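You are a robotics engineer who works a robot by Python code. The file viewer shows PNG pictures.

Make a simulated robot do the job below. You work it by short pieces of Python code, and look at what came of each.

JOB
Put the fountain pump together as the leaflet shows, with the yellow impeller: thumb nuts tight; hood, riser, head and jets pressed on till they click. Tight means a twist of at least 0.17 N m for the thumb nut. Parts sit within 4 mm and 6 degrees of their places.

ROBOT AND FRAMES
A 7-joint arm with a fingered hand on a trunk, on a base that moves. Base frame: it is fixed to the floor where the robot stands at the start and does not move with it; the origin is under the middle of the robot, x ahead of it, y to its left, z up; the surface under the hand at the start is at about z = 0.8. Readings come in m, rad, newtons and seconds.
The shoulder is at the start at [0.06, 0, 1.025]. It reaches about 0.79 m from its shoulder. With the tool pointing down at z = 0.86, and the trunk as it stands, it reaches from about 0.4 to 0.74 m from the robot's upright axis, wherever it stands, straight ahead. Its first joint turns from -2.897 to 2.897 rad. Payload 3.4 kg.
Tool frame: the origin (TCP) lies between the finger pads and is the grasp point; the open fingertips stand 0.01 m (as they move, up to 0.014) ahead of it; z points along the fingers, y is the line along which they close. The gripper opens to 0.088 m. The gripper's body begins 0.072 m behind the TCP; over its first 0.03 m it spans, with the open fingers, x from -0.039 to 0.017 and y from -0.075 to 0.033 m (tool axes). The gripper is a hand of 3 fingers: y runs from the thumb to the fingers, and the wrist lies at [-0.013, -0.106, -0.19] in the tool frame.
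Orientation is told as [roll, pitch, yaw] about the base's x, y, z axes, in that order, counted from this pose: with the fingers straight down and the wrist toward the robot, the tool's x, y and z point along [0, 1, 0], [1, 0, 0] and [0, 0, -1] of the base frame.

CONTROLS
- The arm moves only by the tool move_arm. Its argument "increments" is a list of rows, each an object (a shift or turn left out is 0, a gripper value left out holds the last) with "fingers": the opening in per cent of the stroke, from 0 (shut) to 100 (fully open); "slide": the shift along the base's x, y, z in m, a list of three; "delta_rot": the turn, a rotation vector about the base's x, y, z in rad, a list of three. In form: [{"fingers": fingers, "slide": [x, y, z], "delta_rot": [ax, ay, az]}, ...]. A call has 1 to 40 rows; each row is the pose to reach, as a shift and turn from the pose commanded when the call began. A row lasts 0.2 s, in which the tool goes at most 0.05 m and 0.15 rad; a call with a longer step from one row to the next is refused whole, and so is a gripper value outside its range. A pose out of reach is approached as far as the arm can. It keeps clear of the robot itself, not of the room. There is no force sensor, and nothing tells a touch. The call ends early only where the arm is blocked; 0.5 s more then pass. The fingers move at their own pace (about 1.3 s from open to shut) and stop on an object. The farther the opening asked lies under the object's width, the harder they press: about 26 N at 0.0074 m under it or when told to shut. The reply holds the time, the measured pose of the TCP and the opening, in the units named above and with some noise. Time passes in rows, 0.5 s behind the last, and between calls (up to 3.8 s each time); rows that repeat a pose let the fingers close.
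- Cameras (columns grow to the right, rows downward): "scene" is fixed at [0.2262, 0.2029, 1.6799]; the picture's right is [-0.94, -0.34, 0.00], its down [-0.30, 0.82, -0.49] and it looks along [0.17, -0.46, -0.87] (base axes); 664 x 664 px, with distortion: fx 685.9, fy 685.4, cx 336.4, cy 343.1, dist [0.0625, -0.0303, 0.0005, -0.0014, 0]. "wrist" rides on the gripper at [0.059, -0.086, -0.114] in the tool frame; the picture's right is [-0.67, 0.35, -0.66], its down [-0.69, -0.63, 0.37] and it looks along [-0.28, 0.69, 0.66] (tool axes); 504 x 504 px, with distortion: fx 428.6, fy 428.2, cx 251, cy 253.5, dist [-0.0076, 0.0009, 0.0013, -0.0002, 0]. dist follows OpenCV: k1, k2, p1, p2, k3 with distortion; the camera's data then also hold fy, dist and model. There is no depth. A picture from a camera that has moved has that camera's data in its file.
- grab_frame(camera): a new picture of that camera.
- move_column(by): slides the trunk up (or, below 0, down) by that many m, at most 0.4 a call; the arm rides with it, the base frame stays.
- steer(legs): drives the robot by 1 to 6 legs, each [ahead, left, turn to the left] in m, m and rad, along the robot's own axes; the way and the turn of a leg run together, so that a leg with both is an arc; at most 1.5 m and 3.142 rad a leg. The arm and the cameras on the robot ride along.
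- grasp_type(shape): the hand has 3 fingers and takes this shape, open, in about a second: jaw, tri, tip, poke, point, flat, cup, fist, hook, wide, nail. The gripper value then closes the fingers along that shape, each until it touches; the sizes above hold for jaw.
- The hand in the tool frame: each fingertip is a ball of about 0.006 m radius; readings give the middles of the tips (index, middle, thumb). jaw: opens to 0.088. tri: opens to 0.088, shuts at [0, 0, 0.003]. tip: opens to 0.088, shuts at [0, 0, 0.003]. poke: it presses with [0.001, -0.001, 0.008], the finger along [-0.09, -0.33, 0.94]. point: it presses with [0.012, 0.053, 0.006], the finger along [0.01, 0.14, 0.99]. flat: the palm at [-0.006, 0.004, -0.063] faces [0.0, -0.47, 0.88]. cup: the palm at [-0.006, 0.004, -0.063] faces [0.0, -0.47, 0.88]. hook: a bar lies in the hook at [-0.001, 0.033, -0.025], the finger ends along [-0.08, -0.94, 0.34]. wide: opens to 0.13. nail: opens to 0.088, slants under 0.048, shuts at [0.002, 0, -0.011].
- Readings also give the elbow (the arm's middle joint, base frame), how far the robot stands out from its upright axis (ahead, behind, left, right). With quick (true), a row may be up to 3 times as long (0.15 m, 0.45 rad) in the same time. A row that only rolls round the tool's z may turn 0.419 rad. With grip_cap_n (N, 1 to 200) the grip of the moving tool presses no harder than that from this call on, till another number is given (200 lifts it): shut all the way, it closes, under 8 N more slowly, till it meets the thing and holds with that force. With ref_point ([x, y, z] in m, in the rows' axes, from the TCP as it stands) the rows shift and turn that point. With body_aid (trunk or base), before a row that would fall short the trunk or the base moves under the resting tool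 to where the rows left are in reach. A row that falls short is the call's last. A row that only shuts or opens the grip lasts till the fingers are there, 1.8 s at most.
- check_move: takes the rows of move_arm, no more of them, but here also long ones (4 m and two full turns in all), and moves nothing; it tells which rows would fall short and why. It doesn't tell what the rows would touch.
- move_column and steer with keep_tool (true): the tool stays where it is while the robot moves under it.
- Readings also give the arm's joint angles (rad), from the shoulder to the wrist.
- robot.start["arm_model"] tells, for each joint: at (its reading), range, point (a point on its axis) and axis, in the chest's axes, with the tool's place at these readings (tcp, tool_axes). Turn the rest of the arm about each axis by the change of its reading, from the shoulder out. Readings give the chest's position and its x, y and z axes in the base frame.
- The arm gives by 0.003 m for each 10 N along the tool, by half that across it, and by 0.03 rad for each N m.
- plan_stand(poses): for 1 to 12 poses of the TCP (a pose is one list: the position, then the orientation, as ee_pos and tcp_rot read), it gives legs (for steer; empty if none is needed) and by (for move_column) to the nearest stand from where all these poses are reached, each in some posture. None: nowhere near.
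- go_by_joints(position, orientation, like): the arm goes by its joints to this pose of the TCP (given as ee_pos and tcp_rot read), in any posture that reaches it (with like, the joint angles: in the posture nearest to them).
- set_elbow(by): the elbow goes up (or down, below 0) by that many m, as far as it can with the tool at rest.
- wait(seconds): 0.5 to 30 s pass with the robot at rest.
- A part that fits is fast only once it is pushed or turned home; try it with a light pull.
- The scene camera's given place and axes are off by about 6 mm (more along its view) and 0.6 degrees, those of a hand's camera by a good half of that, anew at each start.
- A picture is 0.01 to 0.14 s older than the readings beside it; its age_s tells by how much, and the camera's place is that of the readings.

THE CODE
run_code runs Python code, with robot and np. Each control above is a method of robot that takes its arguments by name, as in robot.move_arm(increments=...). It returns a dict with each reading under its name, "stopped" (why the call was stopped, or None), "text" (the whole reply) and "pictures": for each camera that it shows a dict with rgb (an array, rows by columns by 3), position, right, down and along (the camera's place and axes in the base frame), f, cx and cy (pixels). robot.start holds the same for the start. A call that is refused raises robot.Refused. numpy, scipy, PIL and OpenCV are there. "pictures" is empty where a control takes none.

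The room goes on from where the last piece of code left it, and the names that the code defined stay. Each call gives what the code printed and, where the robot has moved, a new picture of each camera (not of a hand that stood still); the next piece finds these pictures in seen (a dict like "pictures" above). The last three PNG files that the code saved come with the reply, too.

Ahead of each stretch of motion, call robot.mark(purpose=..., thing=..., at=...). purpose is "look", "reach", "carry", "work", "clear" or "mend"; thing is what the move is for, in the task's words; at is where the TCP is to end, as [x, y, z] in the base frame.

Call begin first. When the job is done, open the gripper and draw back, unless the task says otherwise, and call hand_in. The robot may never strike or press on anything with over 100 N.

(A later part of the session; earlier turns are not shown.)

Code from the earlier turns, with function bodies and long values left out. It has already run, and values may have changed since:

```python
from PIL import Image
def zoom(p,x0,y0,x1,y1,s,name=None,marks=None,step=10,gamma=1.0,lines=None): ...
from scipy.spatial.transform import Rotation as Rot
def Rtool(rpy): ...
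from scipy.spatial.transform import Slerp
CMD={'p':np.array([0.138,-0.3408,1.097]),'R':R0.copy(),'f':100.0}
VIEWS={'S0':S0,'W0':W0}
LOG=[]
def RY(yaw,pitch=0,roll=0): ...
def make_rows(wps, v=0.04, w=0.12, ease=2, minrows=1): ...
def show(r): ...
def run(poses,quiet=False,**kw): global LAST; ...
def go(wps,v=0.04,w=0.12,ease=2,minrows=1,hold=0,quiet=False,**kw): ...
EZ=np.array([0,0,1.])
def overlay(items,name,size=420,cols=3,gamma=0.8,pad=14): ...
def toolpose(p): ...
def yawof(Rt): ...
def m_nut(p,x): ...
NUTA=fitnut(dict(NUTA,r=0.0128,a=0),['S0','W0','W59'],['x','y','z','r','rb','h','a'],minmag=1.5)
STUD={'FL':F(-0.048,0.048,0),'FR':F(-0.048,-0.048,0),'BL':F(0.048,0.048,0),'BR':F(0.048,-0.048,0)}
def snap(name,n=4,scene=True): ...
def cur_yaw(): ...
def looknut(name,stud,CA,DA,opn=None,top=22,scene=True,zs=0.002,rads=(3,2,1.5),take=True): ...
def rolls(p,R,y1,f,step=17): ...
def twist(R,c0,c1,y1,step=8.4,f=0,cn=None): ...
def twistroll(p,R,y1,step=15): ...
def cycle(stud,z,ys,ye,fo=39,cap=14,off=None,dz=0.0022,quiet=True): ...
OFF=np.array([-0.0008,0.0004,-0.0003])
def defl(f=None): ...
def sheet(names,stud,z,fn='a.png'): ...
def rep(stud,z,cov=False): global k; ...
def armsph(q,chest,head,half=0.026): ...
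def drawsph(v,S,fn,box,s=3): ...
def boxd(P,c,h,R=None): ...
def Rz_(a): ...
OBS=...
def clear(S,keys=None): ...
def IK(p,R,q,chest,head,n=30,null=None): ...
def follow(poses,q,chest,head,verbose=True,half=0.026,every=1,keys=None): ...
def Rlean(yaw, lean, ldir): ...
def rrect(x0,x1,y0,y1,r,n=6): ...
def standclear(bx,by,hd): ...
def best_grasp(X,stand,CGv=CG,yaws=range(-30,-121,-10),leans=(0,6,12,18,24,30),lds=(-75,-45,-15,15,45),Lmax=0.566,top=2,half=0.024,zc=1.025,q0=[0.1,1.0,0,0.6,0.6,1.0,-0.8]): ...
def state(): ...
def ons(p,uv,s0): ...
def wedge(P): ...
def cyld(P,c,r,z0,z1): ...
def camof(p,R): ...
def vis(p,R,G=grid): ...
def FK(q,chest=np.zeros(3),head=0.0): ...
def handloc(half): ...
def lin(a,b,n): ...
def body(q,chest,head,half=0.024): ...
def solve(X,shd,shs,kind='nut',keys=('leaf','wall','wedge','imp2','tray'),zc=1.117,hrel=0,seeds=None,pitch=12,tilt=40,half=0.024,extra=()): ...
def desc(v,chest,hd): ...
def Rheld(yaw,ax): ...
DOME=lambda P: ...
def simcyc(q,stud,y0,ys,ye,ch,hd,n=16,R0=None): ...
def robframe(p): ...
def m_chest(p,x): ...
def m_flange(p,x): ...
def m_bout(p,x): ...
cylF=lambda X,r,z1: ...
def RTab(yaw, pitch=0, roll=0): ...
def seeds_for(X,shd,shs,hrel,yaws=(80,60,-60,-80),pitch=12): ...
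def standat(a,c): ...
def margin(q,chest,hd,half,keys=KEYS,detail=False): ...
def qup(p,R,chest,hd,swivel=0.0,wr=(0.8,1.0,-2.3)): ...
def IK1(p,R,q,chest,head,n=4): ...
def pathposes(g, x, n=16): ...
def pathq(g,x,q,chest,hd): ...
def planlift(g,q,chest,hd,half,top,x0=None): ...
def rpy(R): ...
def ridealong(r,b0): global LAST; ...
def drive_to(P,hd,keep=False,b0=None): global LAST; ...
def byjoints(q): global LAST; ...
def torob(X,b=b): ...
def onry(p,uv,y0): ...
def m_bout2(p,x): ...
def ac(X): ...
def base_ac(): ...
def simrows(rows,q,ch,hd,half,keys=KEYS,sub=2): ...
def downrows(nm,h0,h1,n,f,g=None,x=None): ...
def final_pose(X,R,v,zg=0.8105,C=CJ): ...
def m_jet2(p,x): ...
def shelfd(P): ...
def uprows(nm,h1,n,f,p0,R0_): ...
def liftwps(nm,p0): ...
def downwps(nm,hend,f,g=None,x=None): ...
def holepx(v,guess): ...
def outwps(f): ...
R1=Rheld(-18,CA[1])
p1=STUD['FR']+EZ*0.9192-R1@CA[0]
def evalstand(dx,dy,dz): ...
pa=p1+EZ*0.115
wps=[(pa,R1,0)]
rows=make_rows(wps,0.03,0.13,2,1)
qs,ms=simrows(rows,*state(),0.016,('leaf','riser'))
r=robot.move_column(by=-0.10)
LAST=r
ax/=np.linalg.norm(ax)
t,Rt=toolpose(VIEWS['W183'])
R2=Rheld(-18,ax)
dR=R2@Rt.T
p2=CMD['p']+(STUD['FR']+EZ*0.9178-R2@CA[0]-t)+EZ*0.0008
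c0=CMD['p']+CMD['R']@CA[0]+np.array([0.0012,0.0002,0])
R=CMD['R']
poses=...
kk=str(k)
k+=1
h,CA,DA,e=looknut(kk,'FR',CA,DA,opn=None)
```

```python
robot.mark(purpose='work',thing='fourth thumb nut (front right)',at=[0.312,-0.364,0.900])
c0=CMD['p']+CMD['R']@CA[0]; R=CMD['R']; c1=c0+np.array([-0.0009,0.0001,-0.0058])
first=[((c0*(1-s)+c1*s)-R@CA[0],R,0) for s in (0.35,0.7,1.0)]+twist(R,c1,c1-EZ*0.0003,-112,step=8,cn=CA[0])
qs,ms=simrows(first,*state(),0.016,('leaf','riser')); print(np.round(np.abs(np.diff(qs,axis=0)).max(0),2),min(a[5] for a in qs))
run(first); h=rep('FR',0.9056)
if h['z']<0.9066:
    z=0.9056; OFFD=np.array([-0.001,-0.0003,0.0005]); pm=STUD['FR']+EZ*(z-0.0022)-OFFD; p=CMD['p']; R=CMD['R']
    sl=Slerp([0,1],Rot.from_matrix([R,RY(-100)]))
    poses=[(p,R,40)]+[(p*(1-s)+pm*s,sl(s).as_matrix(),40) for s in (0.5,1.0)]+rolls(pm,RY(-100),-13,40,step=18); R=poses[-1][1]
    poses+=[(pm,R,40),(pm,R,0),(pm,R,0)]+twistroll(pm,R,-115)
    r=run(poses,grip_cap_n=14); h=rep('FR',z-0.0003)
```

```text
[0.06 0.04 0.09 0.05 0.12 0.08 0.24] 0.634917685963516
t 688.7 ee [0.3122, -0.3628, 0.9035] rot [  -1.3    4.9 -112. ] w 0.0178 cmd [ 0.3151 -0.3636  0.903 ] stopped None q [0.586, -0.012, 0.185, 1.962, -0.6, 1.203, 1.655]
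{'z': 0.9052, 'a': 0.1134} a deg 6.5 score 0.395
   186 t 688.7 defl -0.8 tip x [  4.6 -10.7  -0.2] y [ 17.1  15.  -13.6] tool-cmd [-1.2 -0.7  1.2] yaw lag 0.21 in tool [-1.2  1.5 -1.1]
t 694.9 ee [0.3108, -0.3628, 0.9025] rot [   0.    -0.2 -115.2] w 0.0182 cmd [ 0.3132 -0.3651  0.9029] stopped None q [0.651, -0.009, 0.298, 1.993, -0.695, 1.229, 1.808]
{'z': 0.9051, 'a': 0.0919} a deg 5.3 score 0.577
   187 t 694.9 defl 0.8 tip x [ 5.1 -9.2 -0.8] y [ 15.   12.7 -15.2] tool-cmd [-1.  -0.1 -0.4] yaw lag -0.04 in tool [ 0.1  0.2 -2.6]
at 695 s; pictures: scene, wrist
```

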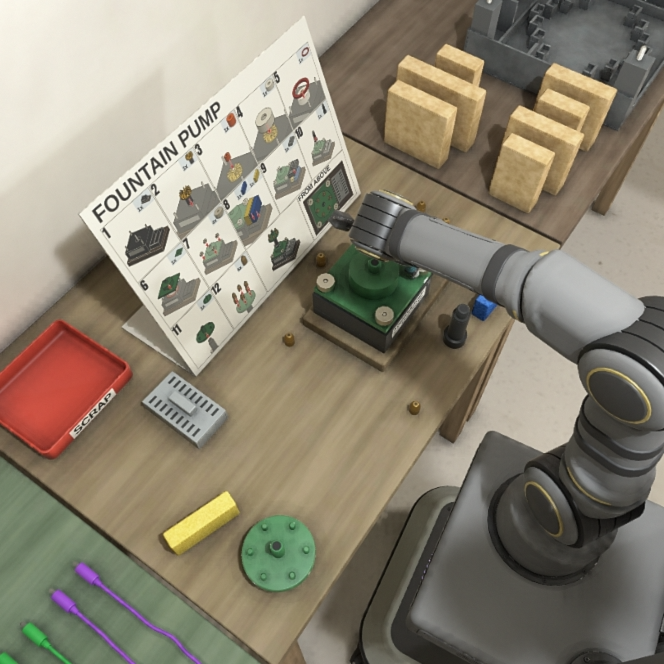

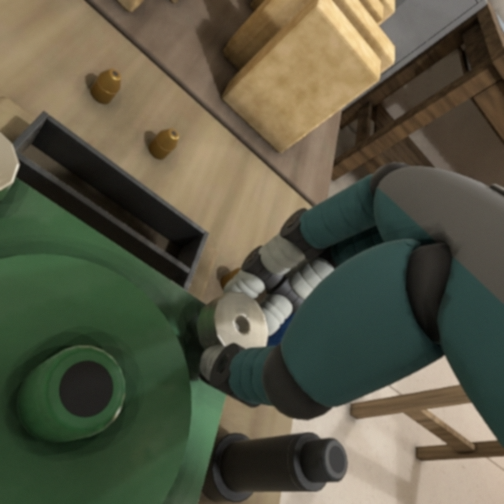

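```python
OFFD=np.array([-0.001,-0.0001,-0.0002]); z=0.9051
for i in range(13):
    r=cycle('FR',z,-13,-115,off=OFFD); z-=0.00027; h=rep('FR',z)
    if r['stopped'] or 'short' in r['text'] or abs(defl())>3.0: break
print(LAST['joint angles'])
sheet([str(j) for j in range(k-3,k)],'FR',z,'a.png')
```

```text
{'z': 0.9049, 'a': 0.3888} a deg 22.3 score 0.485
   188 t 701.3 defl 1.2 tip x [  7.5 -10.   -0.5] y [ 14.2  11.5 -16.2] tool-cmd [-0.9 -1.   0.6] yaw lag -0.08 in tool [-0.5 -0.8 -1.3]
{'z': 0.9046, 'a': 0.2471} a deg 14.2 score 0.436
   189 t 707.3 defl 1.0 tip x [ 4.5 -9.8 -1.6] y [ 14.   12.9 -15.9] tool-cmd [ 0.1 -0.8 -0.6] yaw lag 0.05 in tool [-1.3 -0.2 -2.5]
{'z': 0.9044, 'a': 0.1845} a deg 10.6 score 0.426
   190 t 713.3 defl 0.2 tip x [ 6.  -9.8 -0.1] y [ 12.   12.9 -15.6] tool-cmd [ 0.1 -1.4  0.3] yaw lag 0.1 in tool [-1.6 -0.7 -1.6]
{'z': 0.9039, 'a': 0.0275} a deg 1.6 score 0.559
   191 t 719.3 defl 0.6 tip x [ 4.  -9.  -1.1] y [ 14.8  12.7 -15.7] tool-cmd [-0.8 -0.8 -0.3] yaw lag 0.03 in tool [-0.5 -0.5 -1.9]
{'z': 0.9037, 'a': 0.4122} a deg 23.6 score 0.552
   192 t 725.4 defl 1.9 tip x [ 6.4 -9.  -1.2] y [ 14.   12.7 -16.5] tool-cmd [-1.3 -0.4  0.7] yaw lag -0.05 in tool [ 0.2 -0.4 -1. ]
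{'z': 0.9034, 'a': -0.1276} a deg 22.7 score 0.574
   193 t 731.5 defl 0.8 tip x [ 5.3 -9.7 -1. ] y [ 14.2  12.  -14.8] tool-cmd [-1.  -0.4  0.8] yaw lag 0.01 in tool [-0.1 -0.2 -0.9]
{'z': 0.9032, 'a': 0.3984} a deg 22.8 score 0.562
   194 t 737.4 defl 0.0 tip x [  4.6 -10.6  -1. ] y [ 15.7  12.6 -14.8] tool-cmd [-0.9  0.1  0.9] yaw lag 0.18 in tool [-0.   0.3 -0.8]
{'z': 0.9031, 'a': 0.2121} a deg 12.2 score 0.463
   195 t 743.3 defl 1.4 tip x [ 5.  -8.7 -1.2] y [ 13.5  11.2 -16.4] tool-cmd [-1.3 -1.1 -0.4] yaw lag 0.06 in tool [-0.2 -1.1 -2.3]
{'z': 0.9027, 'a': 0.1089} a deg 6.2 score 0.519
   196 t 749.6 defl -0.3 tip x [  5.6 -10.    0.1] y [ 13.6  13.1 -15.1] tool-cmd [-0.7 -0.2 -0.2] yaw lag -0.01 in tool [-0.3  0.1 -1.9]
{'z': 0.9025, 'a': 0.4977} a deg 28.5 score 0.56
   197 t 755.6 defl -0.1 tip x [  6.5 -10.    0.3] y [ 13.   13.6 -15.9] tool-cmd [ 0.1 -1.  -1. ] yaw lag 0.11 in tool [-1.4 -0.3 -2.8]
{'z': 0.9021, 'a': 0.2858} a deg 16.4 score 0.484
   198 t 761.5 defl 1.3 tip x [ 4.9 -8.5 -1.1] y [ 13.8  12.3 -15.8] tool-cmd [-1.1 -0.9 -0.4] yaw lag 0.0 in tool [-0.2 -0.7 -2.1]
{'z': 0.9018, 'a': 0.1278} a deg 7.3 score 0.558
   199 t 767.6 defl 0.6 tip x [ 3.5 -8.5 -1.1] y [ 13.8  12.3 -15.8] tool-cmd [-0.8 -1.  -0.4] yaw lag 0.04 in tool [-0.5 -0.7 -2.1]
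{'z': 0.9017, 'a': 0.6098} a deg 4.9 score 0.575
   200 t 773.5 defl 1.3 tip x [ 5.9 -9.6 -1.1] y [ 14.4  10.4 -14.6] tool-cmd [-1.7 -0.5  0.1] yaw lag 0.26 in tool [ 0.4 -0.7 -1.7]
[0.974, -0.01, 0.616, 2.002, -0.695, 1.213, 1.806]
at 774 s; pictures: scene, wrist, a.png
```

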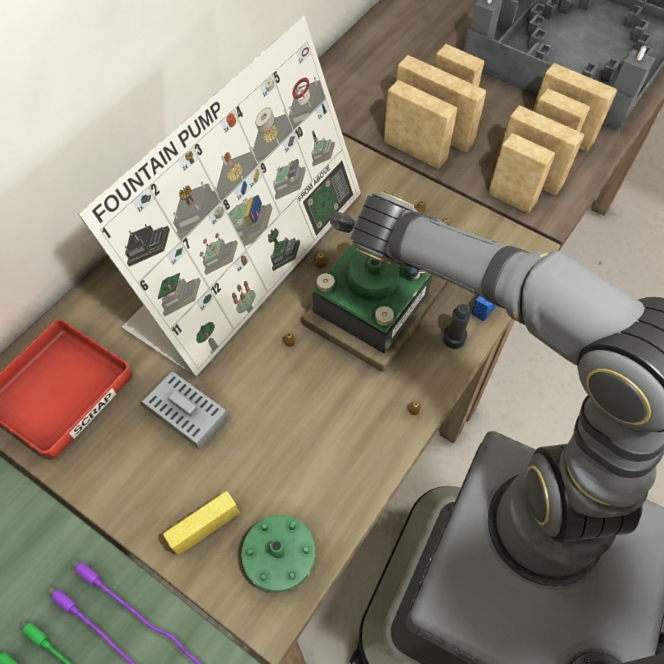

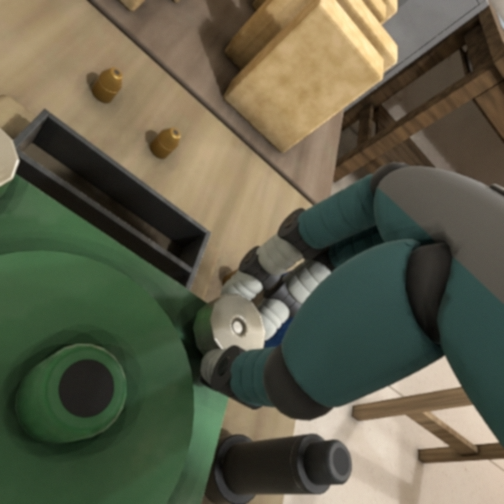

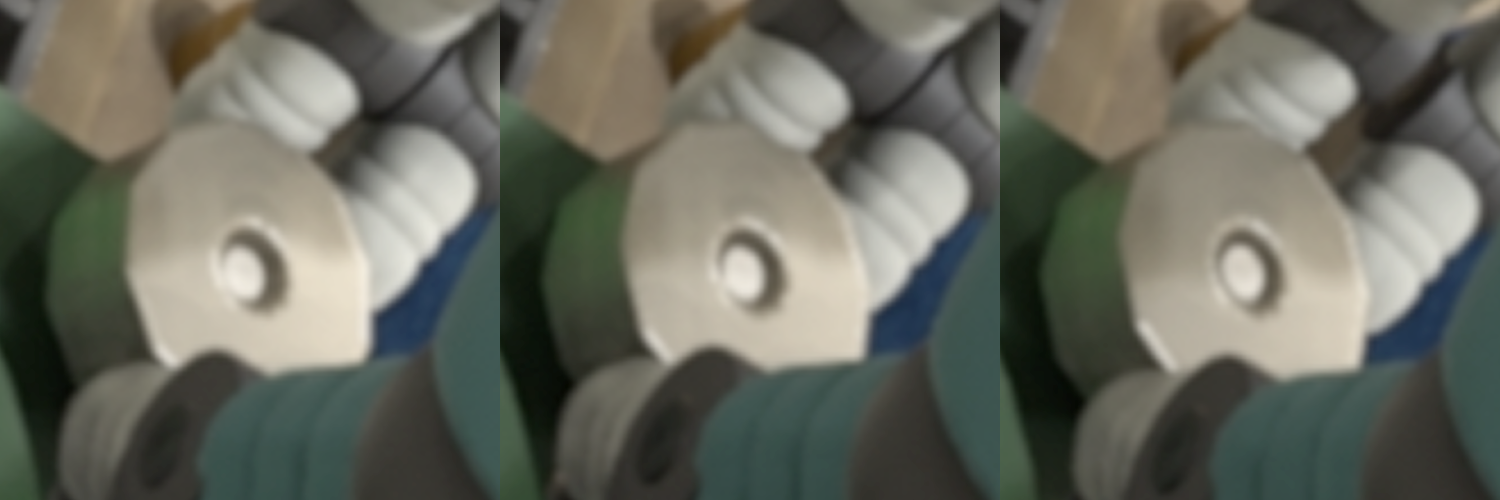

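```python
z=0.9016
for i in range(3):
    r=cycle('FR',z,-13,-115,off=OFFD); z-=0.00022; h=rep('FR',z)
    if r['stopped'] or 'short' in r['text'] or abs(defl())>2.6: break
sheet([str(j) for j in range(k-3,k)],'FR',z,'a.png')
```

```text
{'z': 0.9014, 'a': 0.5701} a deg 2.7 score 0.587
   201 t 783.7 defl 1.3 tip x [ 4.3 -9.8 -2. ] y [ 13.9  12.2 -16.5] tool-cmd [-0.5 -1.6  0.4] yaw lag 0.19 in tool [-1.1 -1.1 -1.4]
{'z': 0.9013, 'a': 0.2289} a deg 13.1 score 0.598
   202 t 789.8 defl 5.5 tip x [ 5.  -8.5 -5.3] y [ 12.9   8.9 -13.1] tool-cmd [-4.9 -0.1  0. ] yaw lag 0.35 in tool [ 3.5 -1.6 -1.9]
at 790 s; pictures: scene, wrist, a.png
```

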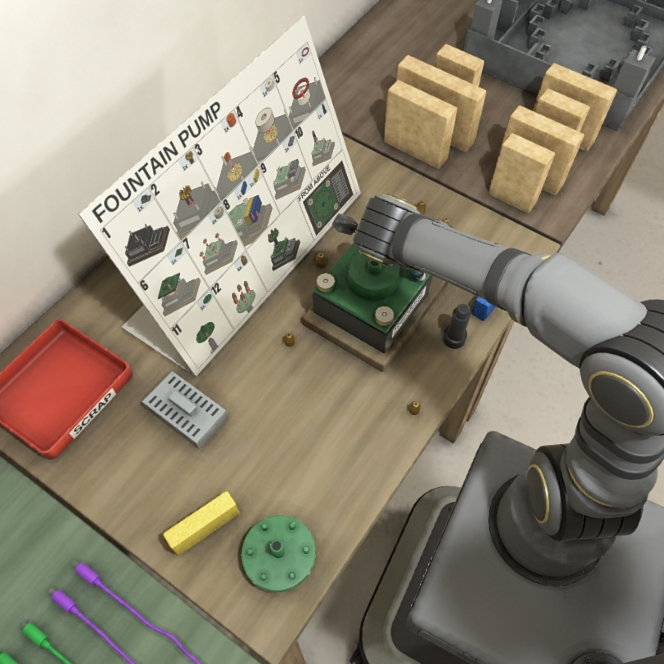

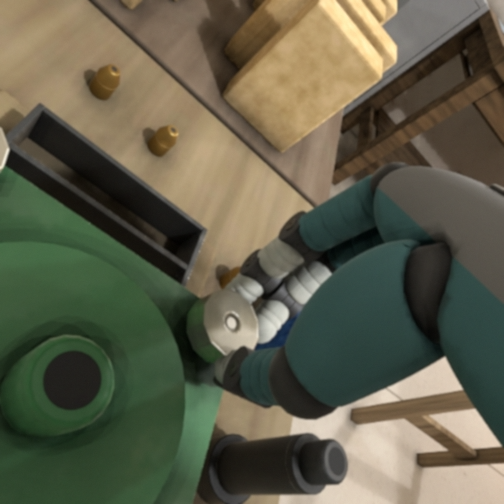

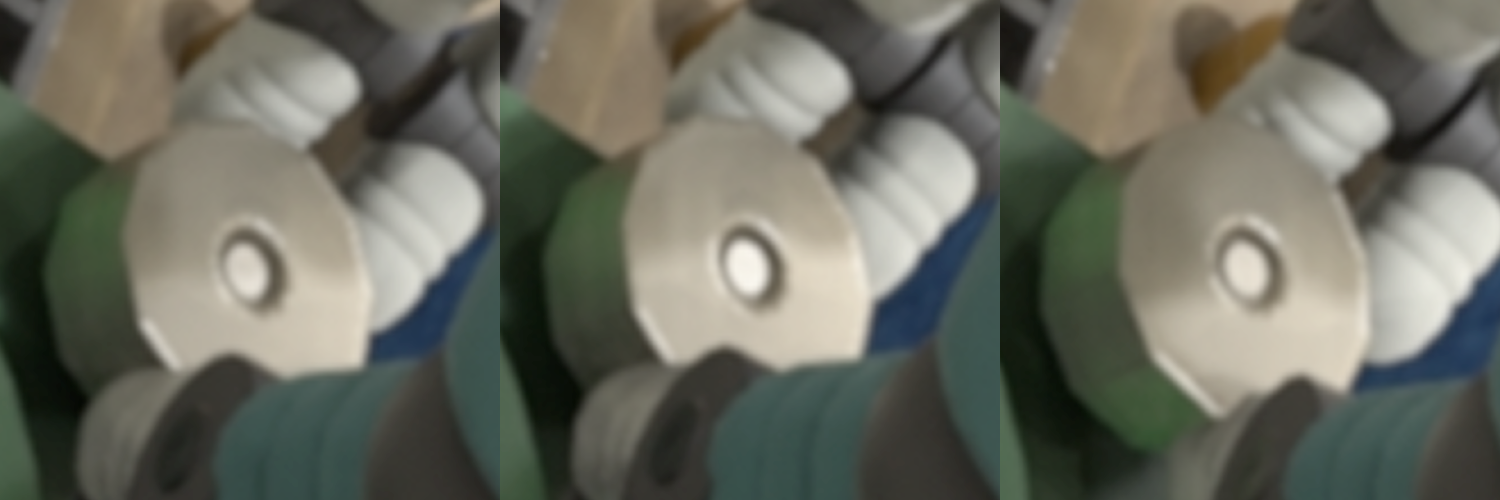

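```python
import inspect
p=snap('203',4); k=204
Image.fromarray(VIEWS['W203']['rgb']).resize((1008,1008),Image.BICUBIC).save('a.png')
zoom(VIEWS['S203'],150,150,560,560,2.4,'b.png',step=50)
```

```text
at 790 s; pictures: a.png, b.png
```

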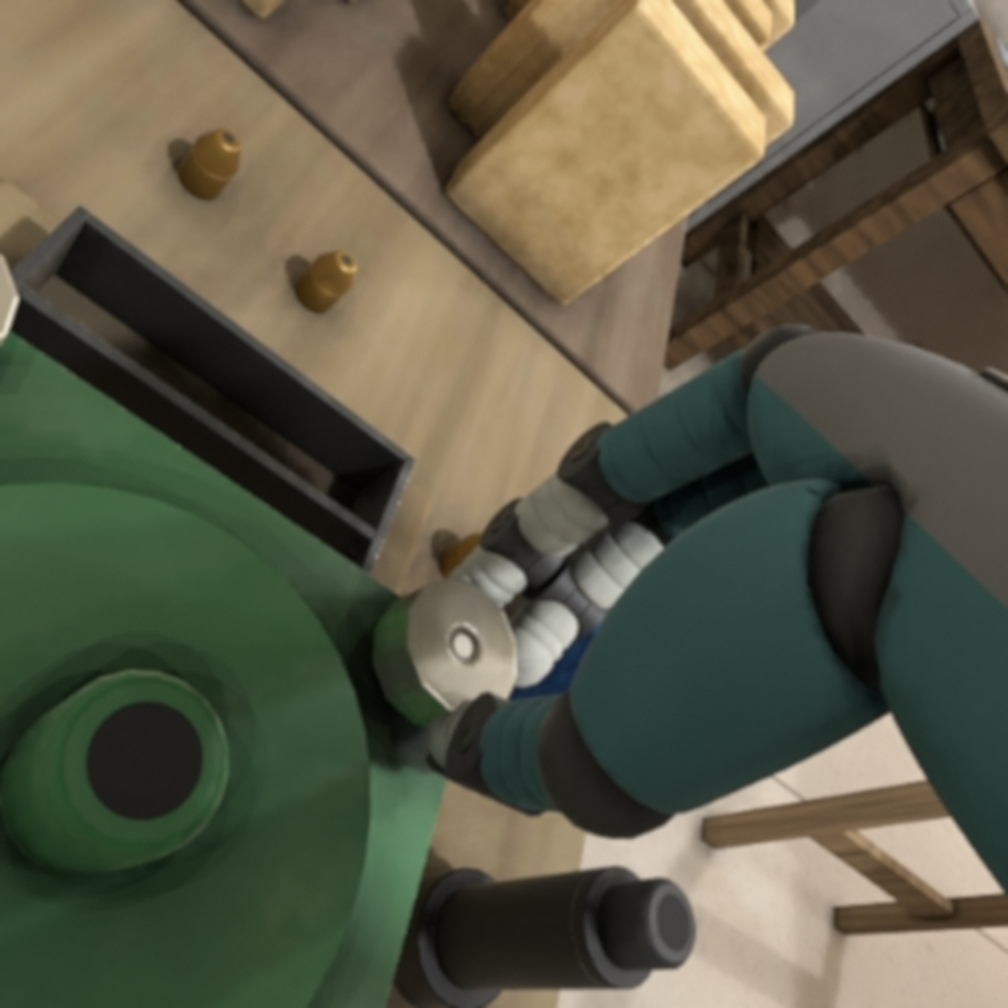

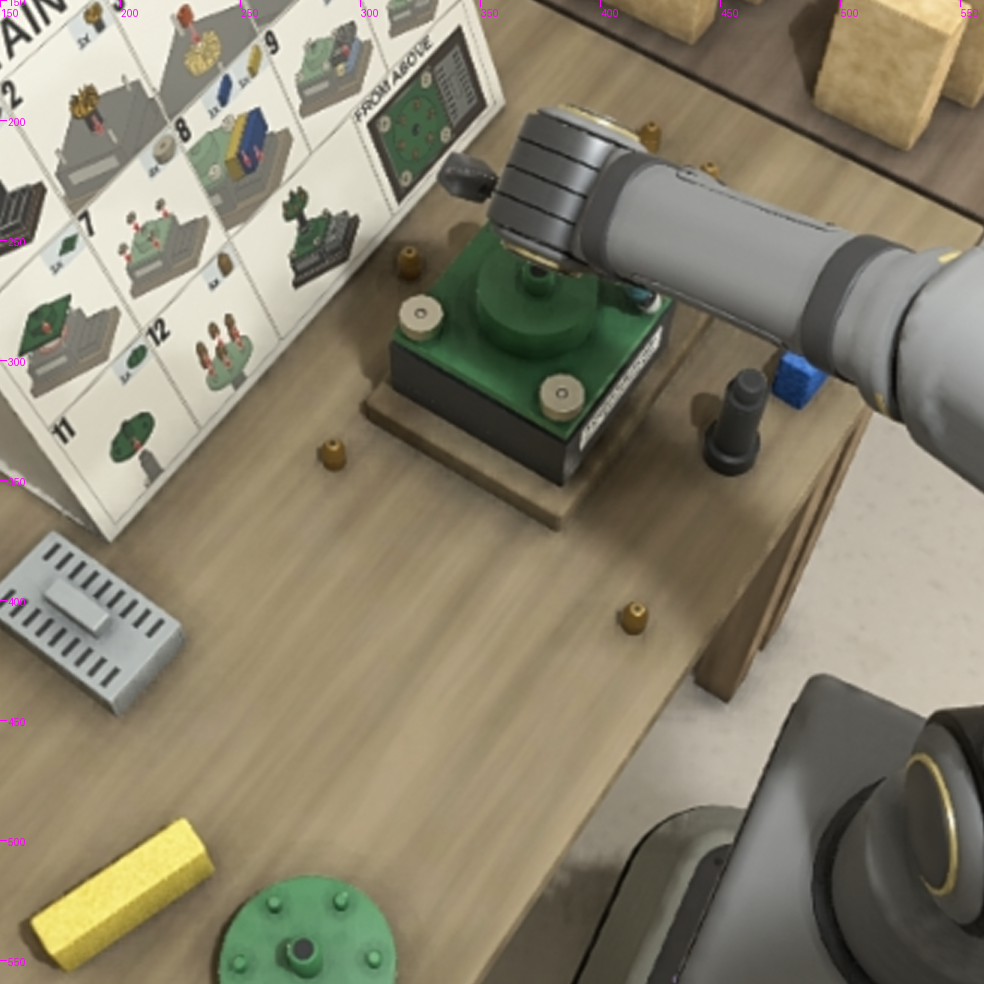

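```python
for rd,cmd,w in LOG[-60:]:
    Rt=Rtool(rd['tcp_rot']); lag=Rot.from_matrix(Rt@cmd['R'].T).as_rotvec()
    f=np.array(rd['fingertips'])
    print(rd['t'],'yaw',round(np.degrees(yawof(cmd['R'])),1),'f',cmd['f'],'p',np.round(cmd['p'],4),'dp',np.round(1000*(np.array(rd['ee_pos'])-cmd['p']),1),'lag mrad',np.round(1000*lag,1),'defl',round(defl(f),1),'y',np.round(1000*f[:,1],1))
print(NUTA)
```

```text
489.6 yaw -70.7 f 38.0 p [ 0.7627 -0.1992  0.8288] dp [-0.6  1.7 -2.4] lag mrad [-0.   7.3  1. ] defl 0.2 y [ 22.9  23.  -24.5]
490.4 yaw -70.7 f 38.0 p [ 0.7662 -0.1999  0.8145] dp [ 0.1  1.3 -1.2] lag mrad [-0.   7.3  1. ] defl 0.2 y [ 22.9  23.  -24.5]
492.1 yaw -70.7 f 0 p [ 0.7662 -0.1999  0.8135] dp [-0.4  2.  -0.6] lag mrad [-0.   7.3  1. ] defl -0.5 y [ 13.5  14.2 -15.7]
494.4 yaw -85.0 f 0.0 p [ 0.6947 -0.146   0.905 ] dp [1.  3.9 1.7] lag mrad [0.5 5.1 5.5] defl -0.6 y [ 13.5  13.2 -15.7]
498.3 yaw -15.5 f 0.0 p [ 0.4303 -0.2926  0.9169] dp [-2.   3.  -0.4] lag mrad [ 2.6 -1.3 -2.5] defl 0.1 y [ 13.5  14.  -15.7]
500.1 yaw -24.5 f 0 p [ 0.4307 -0.2931  0.9084] dp [-1.8  2.3 -1.8] lag mrad [-1.3  2.2  4. ] defl 0.1 y [ 13.5  14.  -15.7]
501.7 yaw -36.0 f 0 p [ 0.4318 -0.2935  0.9023] dp [-0.6  2.2 -0.3] lag mrad [-1.  -1.2  3.3] defl 0.7 y [ 12.2  12.1 -15.7]
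508.0 yaw -97.0 f 0 p [ 0.4291 -0.2955  0.904 ] dp [-0.9  2.1 -1.7] lag mrad [-1.1  7.2  4. ] defl 0.6 y [ 15.2  13.7 -15.7]
514.1 yaw -98.0 f 0 p [ 0.4286 -0.2954  0.9041] dp [-0.8  1.  -1. ] lag mrad [-3.3  5.5  4.4] defl -0.5 y [ 14.5  13.7 -15.3]
520.5 yaw -98.0 f 0 p [ 0.4286 -0.2954  0.9038] dp [-1.3  1.9 -1.2] lag mrad [-2.1 -0.7  0.4] defl 0.3 y [ 14.9  12.6 -16.5]
526.8 yaw -98.0 f 0 p [ 0.4286 -0.2954  0.9036] dp [-0.8  3.2 -0.6] lag mrad [ 2.1  0.7 -0.6] defl 0.2 y [ 14.9  13.1 -14.3]
532.8 yaw -98.0 f 0 p [ 0.4286 -0.2954  0.9033] dp [ 0.7  2.  -0.2] lag mrad [ 1.8 -1.3 -0.6] defl 1.7 y [ 14.3  13.1 -14.8]
538.7 yaw -98.0 f 0 p [ 0.4286 -0.2954  0.903 ] dp [-0.4  1.1 -0.9] lag mrad [-3.7  2.5  1.4] defl 0.0 y [ 14.2  11.9 -16.7]
544.9 yaw -98.0 f 0 p [ 0.4286 -0.2954  0.9028] dp [-0.6  0.9 -0.9] lag mrad [1.4 2.8 2.4] defl -0.2 y [ 15.7  11.9 -16.4]
551.0 yaw -98.0 f 0 p [ 0.4286 -0.2954  0.9025] dp [ 1.2  1.1 -1.2] lag mrad [-2.4  4.4 -1.6] defl 0.1 y [ 14.5  13.6 -15.7]
557.1 yaw -98.0 f 0 p [ 0.4286 -0.2954  0.9022] dp [ 0.6  1.  -1.4] lag mrad [-1.4 -2.8  1.4] defl -0.7 y [ 12.1  14.2 -16.1]
562.9 yaw -98.0 f 0 p [ 0.4286 -0.2954  0.9019] dp [-1.7  1.3 -0.2] lag mrad [-5.5 -3.3 -0.6] defl 0.4 y [ 13.1  11.3 -16.3]
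569.0 yaw -98.0 f 0 p [ 0.4286 -0.2954  0.9017] dp [-0.5  2.9  0.6] lag mrad [ 0.1  1.  -2.6] defl -0.6 y [ 15.3  12.  -15.2]
575.3 yaw -98.0 f 0 p [ 0.4286 -0.2954  0.9014] dp [-1.6  0.9 -0.7] lag mrad [-4.1 -0.4  2.4] defl 1.3 y [ 13.8  12.  -15.2]
581.5 yaw -98.0 f 0 p [ 0.4286 -0.2954  0.9011] dp [-1.1  1.1 -0.8] lag mrad [-1.8  1.3  0.4] defl 0.3 y [ 13.8  12.  -13.8]
587.9 yaw -98.0 f 0 p [ 0.4286 -0.2954  0.9007] dp [-1.8  2.5 -0.6] lag mrad [-4.2  5.7 -3.6] defl 1.6 y [ 14.3  12.5 -15.5]
594.2 yaw -98.0 f 0 p [ 0.4286 -0.2954  0.9004] dp [-0.1  1.4 -1.2] lag mrad [-0.3 -2.   4.4] defl 0.7 y [ 14.3  12.5 -15.3]
596.2 yaw -93.0 f 40 p [ 0.4286 -0.2954  0.9014] dp [-0.6  1.9 -0.8] lag mrad [-3.9  2.2  1.2] defl -0.4 y [ 23.5  23.  -24. ]
615.1 yaw 78.5 f 29 p [ 0.7178 -0.3693  0.843 ] dp [-1.  -0.3  0.8] lag mrad [-1.6 -1.4 -3.2] defl 0.2 y [ 18.8  18.7 -20.5]
616.5 yaw 73.2 f 29.0 p [ 0.7146 -0.3676  0.8131] dp [0.4 0.5 2.9] lag mrad [ 0.2  2.3 -0.3] defl 0.2 y [ 18.8  18.7 -20.5]
618.1 yaw 73.2 f 0 p [ 0.7146 -0.3676  0.8113] dp [-2.4 -0.2  1.6] lag mrad [ 2.1  1.7 -0.3] defl -1.0 y [ 5.6 10.6 -9.7]
626.1 yaw 10.2 f 0.0 p [ 0.3535 -0.5379  0.8202] dp [-1.8 -0.7 -0.8] lag mrad [-2.6 -6.1  1.3] defl -0.2 y [ 1.1 10.6 -9.3]
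628.7 yaw 10.2 f 29 p [ 0.3535 -0.5379  0.8123] dp [-1.4  0.2  1.5] lag mrad [ -1.9 -10.    3.3] defl -0.1 y [ 21.   19.1 -19.4]
636.3 yaw 83.9 f 29.0 p [ 0.6767 -0.4558  0.8435] dp [-0.5 -0.2 -1.8] lag mrad [-0.2 -1.4  0.3] defl 0.1 y [ 18.1  19.1 -19.4]
637.7 yaw 81.2 f 29.0 p [ 0.6746 -0.4586  0.8147] dp [-0.5  1.   0.2] lag mrad [-2.9 -0.4  4.6] defl 0.1 y [ 18.1  19.1 -19.4]
639.9 yaw 81.2 f 0 p [ 0.6746 -0.4586  0.813 ] dp [-0.3  0.1  0.9] lag mrad [-1.1 -1.6  2.8] defl -0.3 y [ 14.    5.5 -15.9]
640.9 yaw 81.2 f 0 p [ 0.6746 -0.4586  0.813 ] dp [-0.4  0.1  0.8] lag mrad [-1.1 -1.6  2.8] defl -0.9 y [ 12.1   4.8 -11. ]
642.0 yaw 83.3 f 0 p [ 0.6759 -0.4566  0.8334] dp [-1.6  0.8 -0.8] lag mrad [-1.2 -0.2 -1.5] defl -0.5 y [ 11.3   3.1 -11. ]
653.7 yaw 10.0 f 0.0 p [ 0.3124 -0.5278  0.8206] dp [-2.8 -0.9  0.7] lag mrad [-2.6 -4.8 -0.8] defl -0.5 y [ 10.9   1.1 -10.1]
656.0 yaw 10.0 f 29 p [ 0.3124 -0.5278  0.8105] dp [-3.2  0.4  1.4] lag mrad [-2.6 -4.8 -0.8] defl -0.2 y [ 18.4  19.4 -19.1]
663.7 yaw 70.4 f 39.0 p [ 0.719 -0.413  0.844] dp [-3.4 -0.1  2.1] lag mrad [ 2.1  0.6 -3.1] defl -0.3 y [ 23.7  22.8 -23.2]
665.4 yaw 60.2 f 39.0 p [ 0.7184 -0.4119  0.8123] dp [-2.3  0.4  1.9] lag mrad [ 0.2  1.7 -1.3] defl -0.3 y [ 23.7  22.8 -23.2]
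666.7 yaw 60.2 f 0 p [ 0.7184 -0.4119  0.8101] dp [-0.1  0.5  1.5] lag mrad [ 3.6 -2.5 -2. ] defl -0.5 y [ 17.1  15.9 -14.4]
667.9 yaw 64.2 f 0.0 p [ 0.7184 -0.4119  0.8301] dp [ 0.1  1.6 -0.4] lag mrad [ 0.5  1.1 -0.1] defl 0.3 y [ 15.8  15.9 -14.4]
671.2 yaw 69.9 f 0.0 p [ 0.6985 -0.4065  1.124 ] dp [-3.   0.6  1.1] lag mrad [-2.3 -1.  -5. ] defl -1.3 y [ 17.4  15.4 -14. ]
680.4 yaw -18.0 f 0.0 p [ 0.3109 -0.3644  1.0329] dp [-2.9  2.5  1.4] lag mrad [-0.1 -0.7  0.8] defl -1.7 y [ 16.9  14.3 -13.1]
683.5 yaw -18.2 f 0.0 p [ 0.312  -0.3637  0.9166] dp [-3.5 -0.2  0.4] lag mrad [ 2.   1.9 -0.8] defl -0.8 y [ 17.1  15.  -13.6]
685.3 yaw -27.2 f 0 p [ 0.3135 -0.3633  0.9091] dp [-4.5  0.   0.8] lag mrad [ 0.5 -2.   4.3] defl -0.8 y [ 17.1  15.  -13.6]
688.7 yaw -112.0 f 0 p [ 0.3151 -0.3636  0.903 ] dp [-2.9  0.8  0.5] lag mrad [-6.8 -1.9  0.4] defl -0.8 y [ 17.1  15.  -13.6]
694.9 yaw -115.0 f 0 p [ 0.3132 -0.3651  0.9029] dp [-2.4  2.3 -0.4] lag mrad [-3.6  1.7 -2.9] defl 0.8 y [ 15.   12.7 -15.2]
701.3 yaw -115.0 f 0 p [ 0.3132 -0.3653  0.9031] dp [-2.3  0.5  1. ] lag mrad [-4.9 -1.  -1.9] defl 1.2 y [ 14.2  11.5 -16.2]
707.3 yaw -115.0 f 0 p [ 0.3132 -0.3653  0.9028] dp [-0.8  0.9 -0.2] lag mrad [ 0.   0.  -0.9] defl 1.0 y [ 14.   12.9 -15.9]
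713.3 yaw -115.0 f 0 p [ 0.3132 -0.3653  0.9026] dp [-0.6  0.2  1. ] lag mrad [-4.   0.8  1.1] defl 0.2 y [ 12.   12.9 -15.6]
719.3 yaw -115.0 f 0 p [ 0.3132 -0.3653  0.9023] dp [-0.3  1.9 -1.1] lag mrad [-5.8 -0.6 -1.9] defl 0.6 y [ 14.8  12.7 -15.7]
725.4 yaw -115.0 f 0 p [ 0.3132 -0.3653  0.902 ] dp [-1.7  1.2  2.2] lag mrad [-8.2  6.1 -2.9] defl 1.9 y [ 14.   12.7 -16.5]
731.5 yaw -115.0 f 0 p [ 0.3132 -0.3653  0.9018] dp [-1.3  1.2  2.2] lag mrad [-7.2  3.4 -2.9] defl 0.8 y [ 14.2  12.  -14.8]
737.4 yaw -115.0 f 0 p [ 0.3132 -0.3653  0.9015] dp [-2.3  3.6  0.8] lag mrad [-5.4  2.5  2.1] defl 0.0 y [ 15.7  12.6 -14.8]
743.3 yaw -115.0 f 0 p [ 0.3132 -0.3653  0.9012] dp [-2.1  0.4  0.1] lag mrad [-7.6 -2.  -1.9] defl 1.4 y [ 13.5  11.2 -16.4]
749.6 yaw -115.0 f 0 p [ 0.3132 -0.3653  0.9009] dp [-1.   2.1 -0.5] lag mrad [-3.6  1.7 -4.9] defl -0.3 y [ 13.6  13.1 -15.1]
755.6 yaw -115.0 f 0 p [ 0.3132 -0.3653  0.9007] dp [ 0.1 -0.3 -0.3] lag mrad [-5.   1.2  1.1] defl -0.1 y [ 13.   13.6 -15.9]
761.5 yaw -115.0 f 0 p [ 0.3132 -0.3653  0.9004] dp [-1.6  1.  -0.7] lag mrad [-3.3  4.8 -2.9] defl 1.3 y [ 13.8  12.3 -15.8]
767.6 yaw -115.0 f 0 p [ 0.3132 -0.3653  0.9001] dp [-1.4  0.8 -0.7] lag mrad [-3.5 -2.8 -1.9] defl 0.6 y [ 13.8  12.3 -15.8]
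773.5 yaw -115.0 f 0 p [ 0.3132 -0.3653  0.8999] dp [-0.9  0.7 -0.2] lag mrad [-4.5 -0.1  5.1] defl 1.3 y [ 14.4  10.4 -14.6]
783.7 yaw -115.0 f 0 p [ 0.3132 -0.3653  0.8996] dp [-1.7 -0.6  0.6] lag mrad [-6.3  3.   2.1] defl 1.3 y [ 13.9  12.2 -16.5]
789.8 yaw -115.0 f 0 p [ 0.3132 -0.3653  0.8994] dp [-6.3  2.6  0.1] lag mrad [-6.4  2.9  4.1] defl 5.5 y [ 12.9   8.9 -13.1]
{'x': np.float64(0.2589501616523803), 'y': np.float64(-0.25704568278349343), 'z': np.float64(0.814437708925776), 'r': np.float64(0.012702440471775711), 'rb': np.float64(0.0030376151468350164), 'h': np.float64(0.009286664871129323), 'a': np.float64(0.07179527464547523)}
at 790 s; pictures: none, as the robot has not moved
```

```python
CNT=np.array([-0.003,-0.0012,-0.002])
def nutpose(stud,z,yaw,off,cn=CNT):
    R=RY(yaw); return STUD[stud]+EZ*z-off-R@cn,R
def transfer(stud,z,ys,off,zl=0.957,fo=41):
    p=CMD['p']; y0=cur_yaw(); R1=RY(y0+6)
    pn,Rn=nutpose(stud,z,ys,off)
    poses=[(p,CMD['R'],fo),(p+EZ*0.001,R1,fo)]
    sv=dict(CMD); CMD['p'],CMD['R'],CMD['f']=poses[-1]
    dy=ys-(y0+6)
    a=np.r_[p[:2],zl-0.015]; b=np.r_[pn[:2],zl-0.015]
    wps=[(a,RY(y0+6+0.08*dy)),(np.r_[(0.75*p+0.25*pn)[:2],zl],RY(y0+6+0.32*dy)),(np.r_[(0.25*p+0.75*pn)[:2],zl],RY(y0+6+0.7*dy)),(b,RY(ys-0.03*dy)),(pn+EZ*0.014,Rn)]
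    poses+=make_rows(wps,v=0.035,w=0.14,ease=1)
    CMD.update(sv)
    return poses,pn,Rn
print(STUD, OFF, OFFD)
poses,pn,Rn=transfer('BL',0.9013,-8,np.array([-0.0005,0.0,-0.0003]))
q,ch,hd=state()
qs,ms=simrows(poses+[(pn,Rn,0)],q,ch,hd,0.024,keys=('leaf','wall','riser'))
print(len(poses),ms); print(np.round(qs[-1],2), np.round(np.abs(np.array(qs)[:,5]).min(),2))
for ps in poses: print(np.round(ps[0],4),round(np.degrees(yawof(ps[1])),1),ps[2])
print(list(OBS))
```

```text
{'FL': array([ 0.3351, -0.2722,  0.    ]), 'FR': array([ 0.3122, -0.3654,  0.    ]), 'BL': array([ 0.4283, -0.2951,  0.    ]), 'BR': array([ 0.4054, -0.3884,  0.    ])} [-0.0008  0.0004 -0.0003] [-0.001  -0.0001 -0.0002]
17 [52, 55, 61, 78, 85, 94, 102, 108, 116, 124, 133, 126, 117, 108, 101, 93, 87, 83]
[ 0.58 -0.02  0.13  2.02  0.47  0.6  -0.75] 0.6
[ 0.3132 -0.3653  0.8994] -115.0 41
[ 0.3132 -0.3653  0.9004] -109.0 41
[ 0.3132 -0.3653  0.917 ] -106.5 41.0
[ 0.3133 -0.3652  0.9434] -99.7 41.0
[ 0.3192 -0.3615  0.9508] -92.1 41.0
[ 0.3305 -0.3545  0.9554] -84.5 41.0
[ 0.3422 -0.3472  0.957 ] -76.9 41.0
[ 0.3532 -0.3404  0.957 ] -69.3 41.0
[ 0.3654 -0.3328  0.957 ] -61.6 41.0
[ 0.3779 -0.325   0.957 ] -54.0 41.0
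[ 0.3899 -0.3176  0.957 ] -46.4 41.0
[ 0.4005 -0.311   0.957 ] -38.8 41.0
[ 0.411  -0.3045  0.9561] -31.1 41.0
[ 0.4215 -0.2979  0.9528] -23.5 41.0
[ 0.4288 -0.2933  0.9471] -15.9 41.0
[ 0.4304 -0.2923  0.9302] -9.4 41.0
[ 0.4304 -0.2923  0.9136] -8.0 41.0
['leaf', 'foot', 'wall', 'tray', 'hood', 'pump', 'riser', 'yel', 'head', 'table', 'wedge', 'imp2', 'foams']
at 790 s; pictures: none, as the robot has not moved
```

```python
offBL=np.array([-0.0005,0.0,-0.0003])
robot.mark(purpose='reach',thing='back-left thumb nut',at=[float(a) for a in pn])
r=run(poses+[(pn,Rn,41),(pn,Rn,41),(pn,Rn,0),(pn,Rn,0)],grip_cap_n=24)
h1=rep('BL',0.9013,cov=False)
sheet([str(k-1)],'BL',0.9013)
```

```text
t 796.9 ee [0.4305, -0.2907, 0.8985] rot [-0.2 -0.2 -8. ] w 0.0146 cmd [ 0.4304 -0.2923  0.8996] stopped None q [0.564, -0.026, 0.106, 2.028, 0.473, 0.588, -0.756]
{'z': 0.9022, 'a': 0.2209} a deg 12.7 score 0.326
   204 t 796.9 defl 1.2 tip x [ 7.1 -9.4 -0.3] y [  9.7  13.9 -15.8] tool-cmd [-0.4  0.8 -1.1] yaw lag 0.14 in tool [-3.8 -1.2 -3.6]
at 797 s; pictures: scene, wrist, a.png
```

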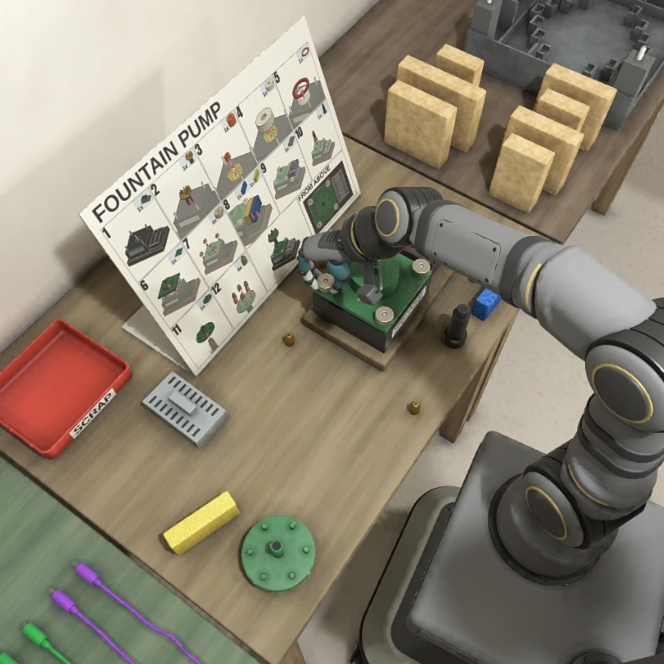

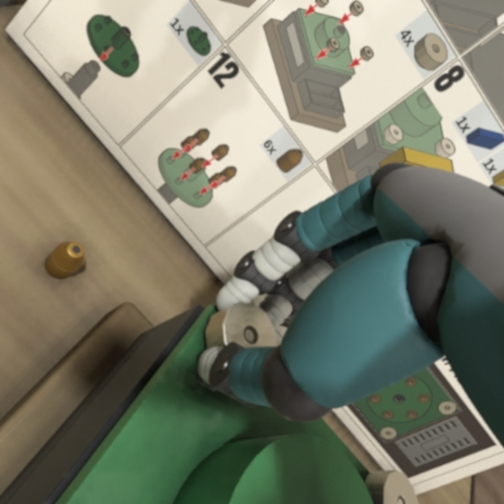

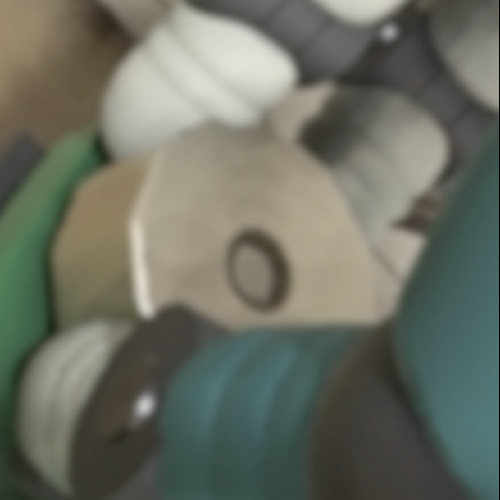

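```python
def tw(stud,dy,off,z=0.9013,cn=CNT,step=8.4,h0=None,cov=False):
    c=CMD['p']+CMD['R']@cn
    run(twist(CMD['R'],c,c,cur_yaw()+dy,step=step,cn=cn),quiet=True)
    h=rep(stud,z,cov=cov)
    if h0 is not None:
        d=(np.degrees(h['a']-h0['a'])-dy/2+15)%30-15+dy/2; print('nut turned',round(d,1),'of',dy)
    return h
robot.mark(purpose='work',thing='back-left thumb nut',at=[float(a) for a in pn])
h2=tw('BL',-24,offBL,h0=h1,cov=True)
sheet([str(k-2),str(k-1)],'BL',0.9013)
```

```text
{'z': 0.9021, 'a': -0.0119} a deg 29.3 score 0.558
   205 t 798.3 defl 2.0 tip x [  7.1 -10.2  -1.5] y [  9.7  12.9 -15.2] tool-cmd [-0.2  1.1 -0.7] yaw lag 0.07 in tool [-4.1 -0.9 -3.2]
205 cover c [-1.   2.6  0.2] yaw -0.13 tilt [ 0.   -0.85] z FL,FR,BL,BR [0.8888, 0.8874, 0.8884, 0.8871]
nut turned -13.3 of -24
at 798 s; pictures: scene, wrist, a.png
```

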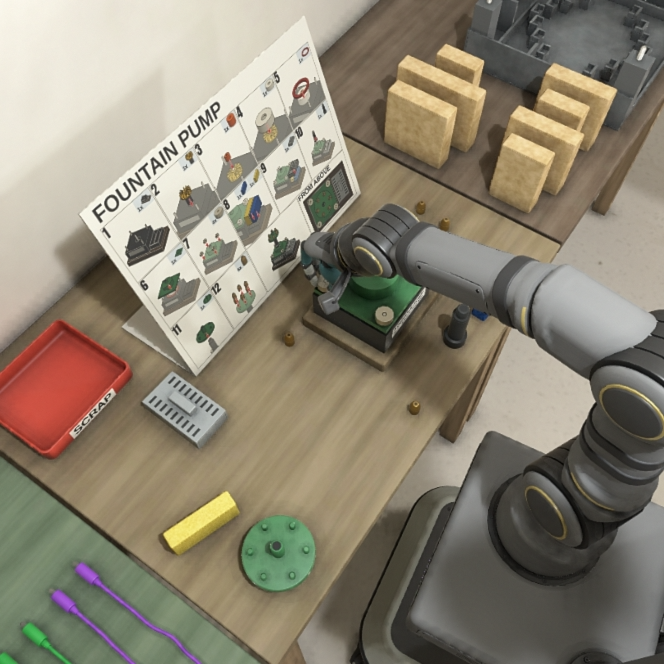

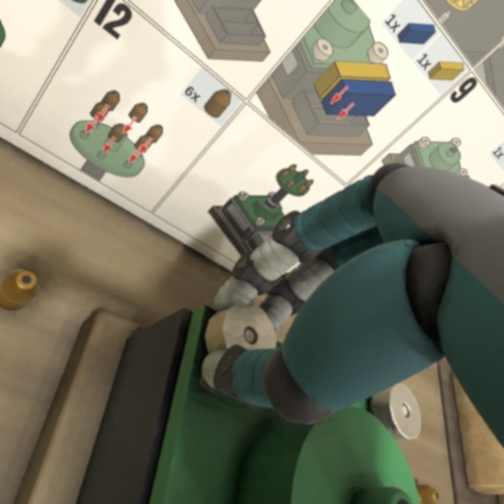

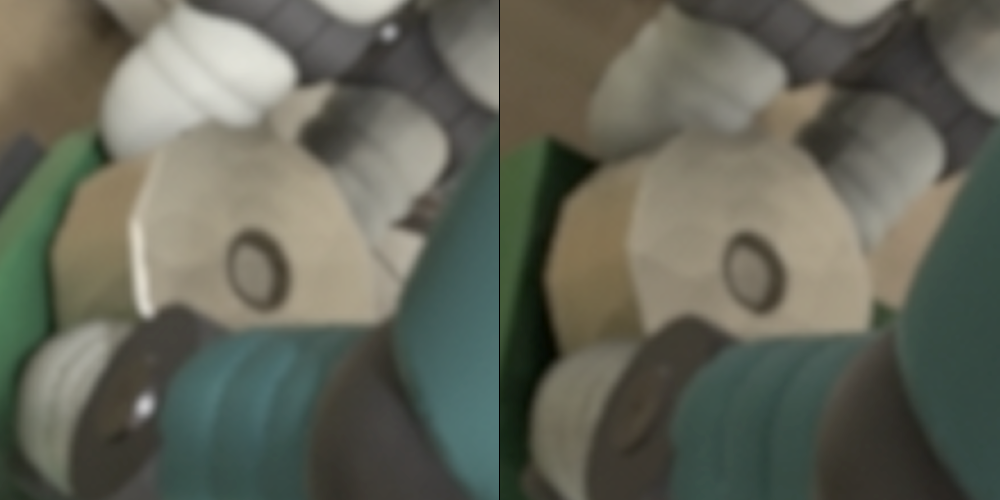

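```python
h3=tw('BL',-24,offBL,h0=h2,cov=True)
sheet([str(k-3),str(k-2),str(k-1)],'BL',0.9013)
```

```text
{'z': 0.9019, 'a': 0.1354} a deg 7.8 score 0.537
   206 t 799.7 defl 2.9 tip x [  7.1 -10.1  -2.4] y [  9.7  13.6 -15.7] tool-cmd [ 0.   1.6 -0.5] yaw lag 0.17 in tool [-4.3 -0.2 -2.9]
206 cover c [-0.9  2.5  0.2] yaw -0.1 tilt [ 0.41 -0.24] z FL,FR,BL,BR [0.8884, 0.8882, 0.8877, 0.8875]
nut turned -21.6 of -24
at 800 s; pictures: scene, wrist, a.png
```

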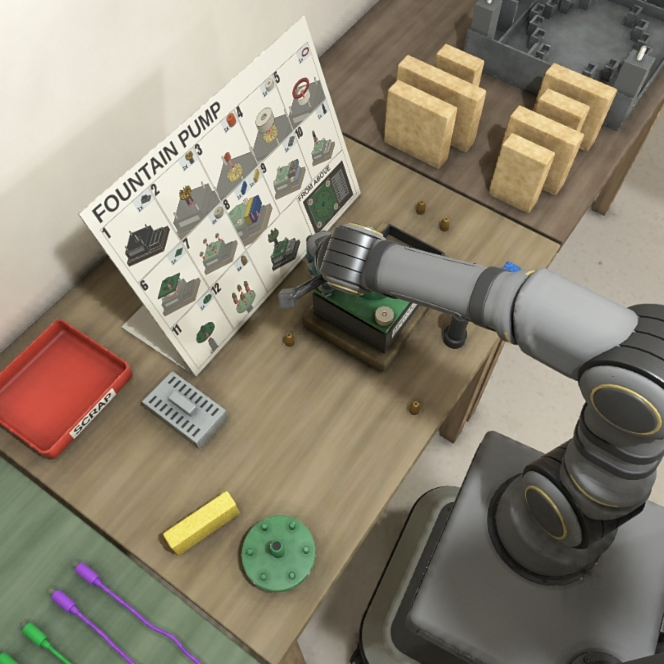

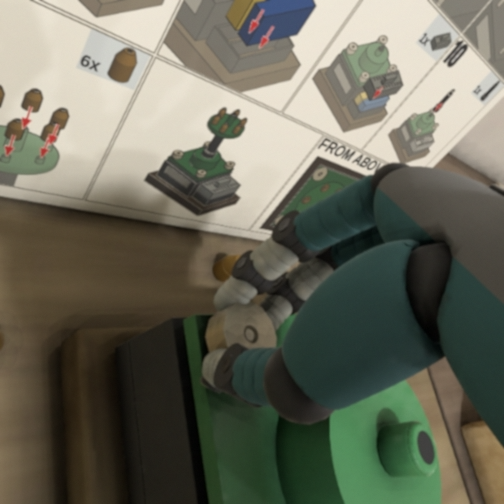

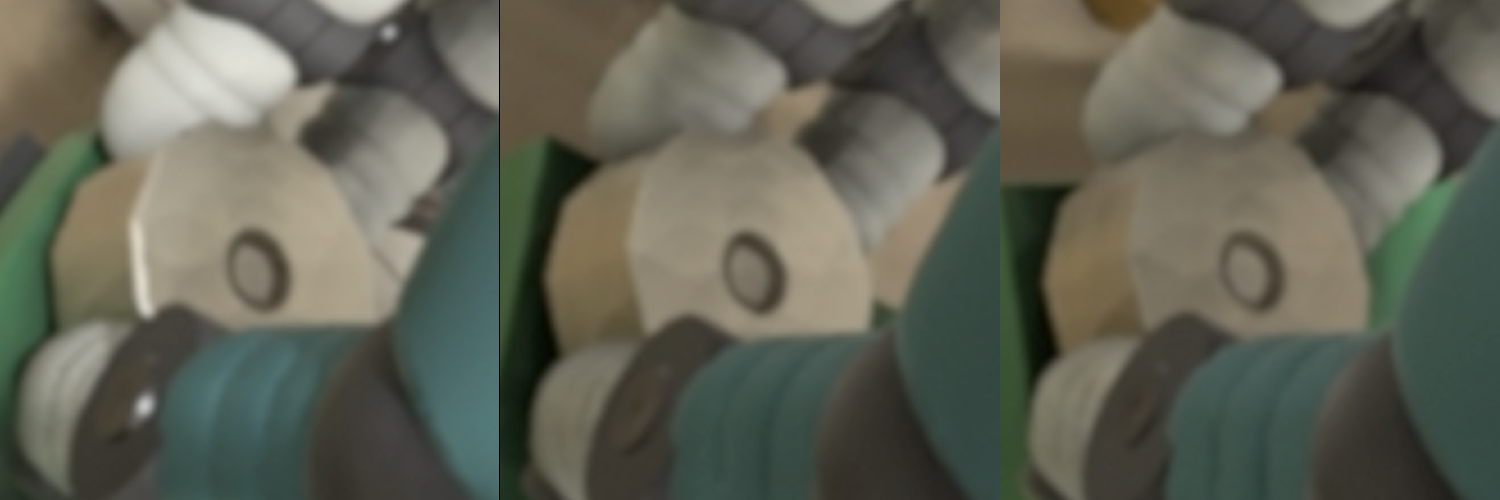

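```python
h4=tw('BL',-21,offBL,h0=h3)
d=(np.degrees(h4['a']-h3['a'])+25.5)%30-25.5
if d<-8 and defl()<6:
    h5=tw('BL',-21,offBL,h0=h4,cov=True)
sheet([str(k-3),str(k-2),str(k-1)],'BL',0.9013)
```

```text
{'z': 0.9008, 'a': 0.4727} a deg 27.1 score 0.745
   207 t 801.1 defl -7.9 tip x [ 5.1 -8.1  8.4] y [4.8 8.5 2. ] tool-cmd [ 0.4 -2.2  1.3] yaw lag -0.08 in tool [-3.4 -3.6  0.1]
nut turned -10.7 of -21
{'z': 0.9022, 'a': 0.2921} a deg 16.7 score 0.618
   208 t 802.4 defl -9.9 tip x [  5.1 -10.6   9.1] y [4.8 7.1 2.4] tool-cmd [-0.7 -4.9  0.7] yaw lag 0.24 in tool [-3.4 -6.1 -2. ]
208 cover c [-5.3 -1.  -2.3] yaw -0.66 tilt [5.9 8.5] z FL,FR,BL,BR [0.8804, 0.8964, 0.8746, 0.8905]
nut turned -10.3 of -21
at 802 s; pictures: scene, wrist, a.png
```

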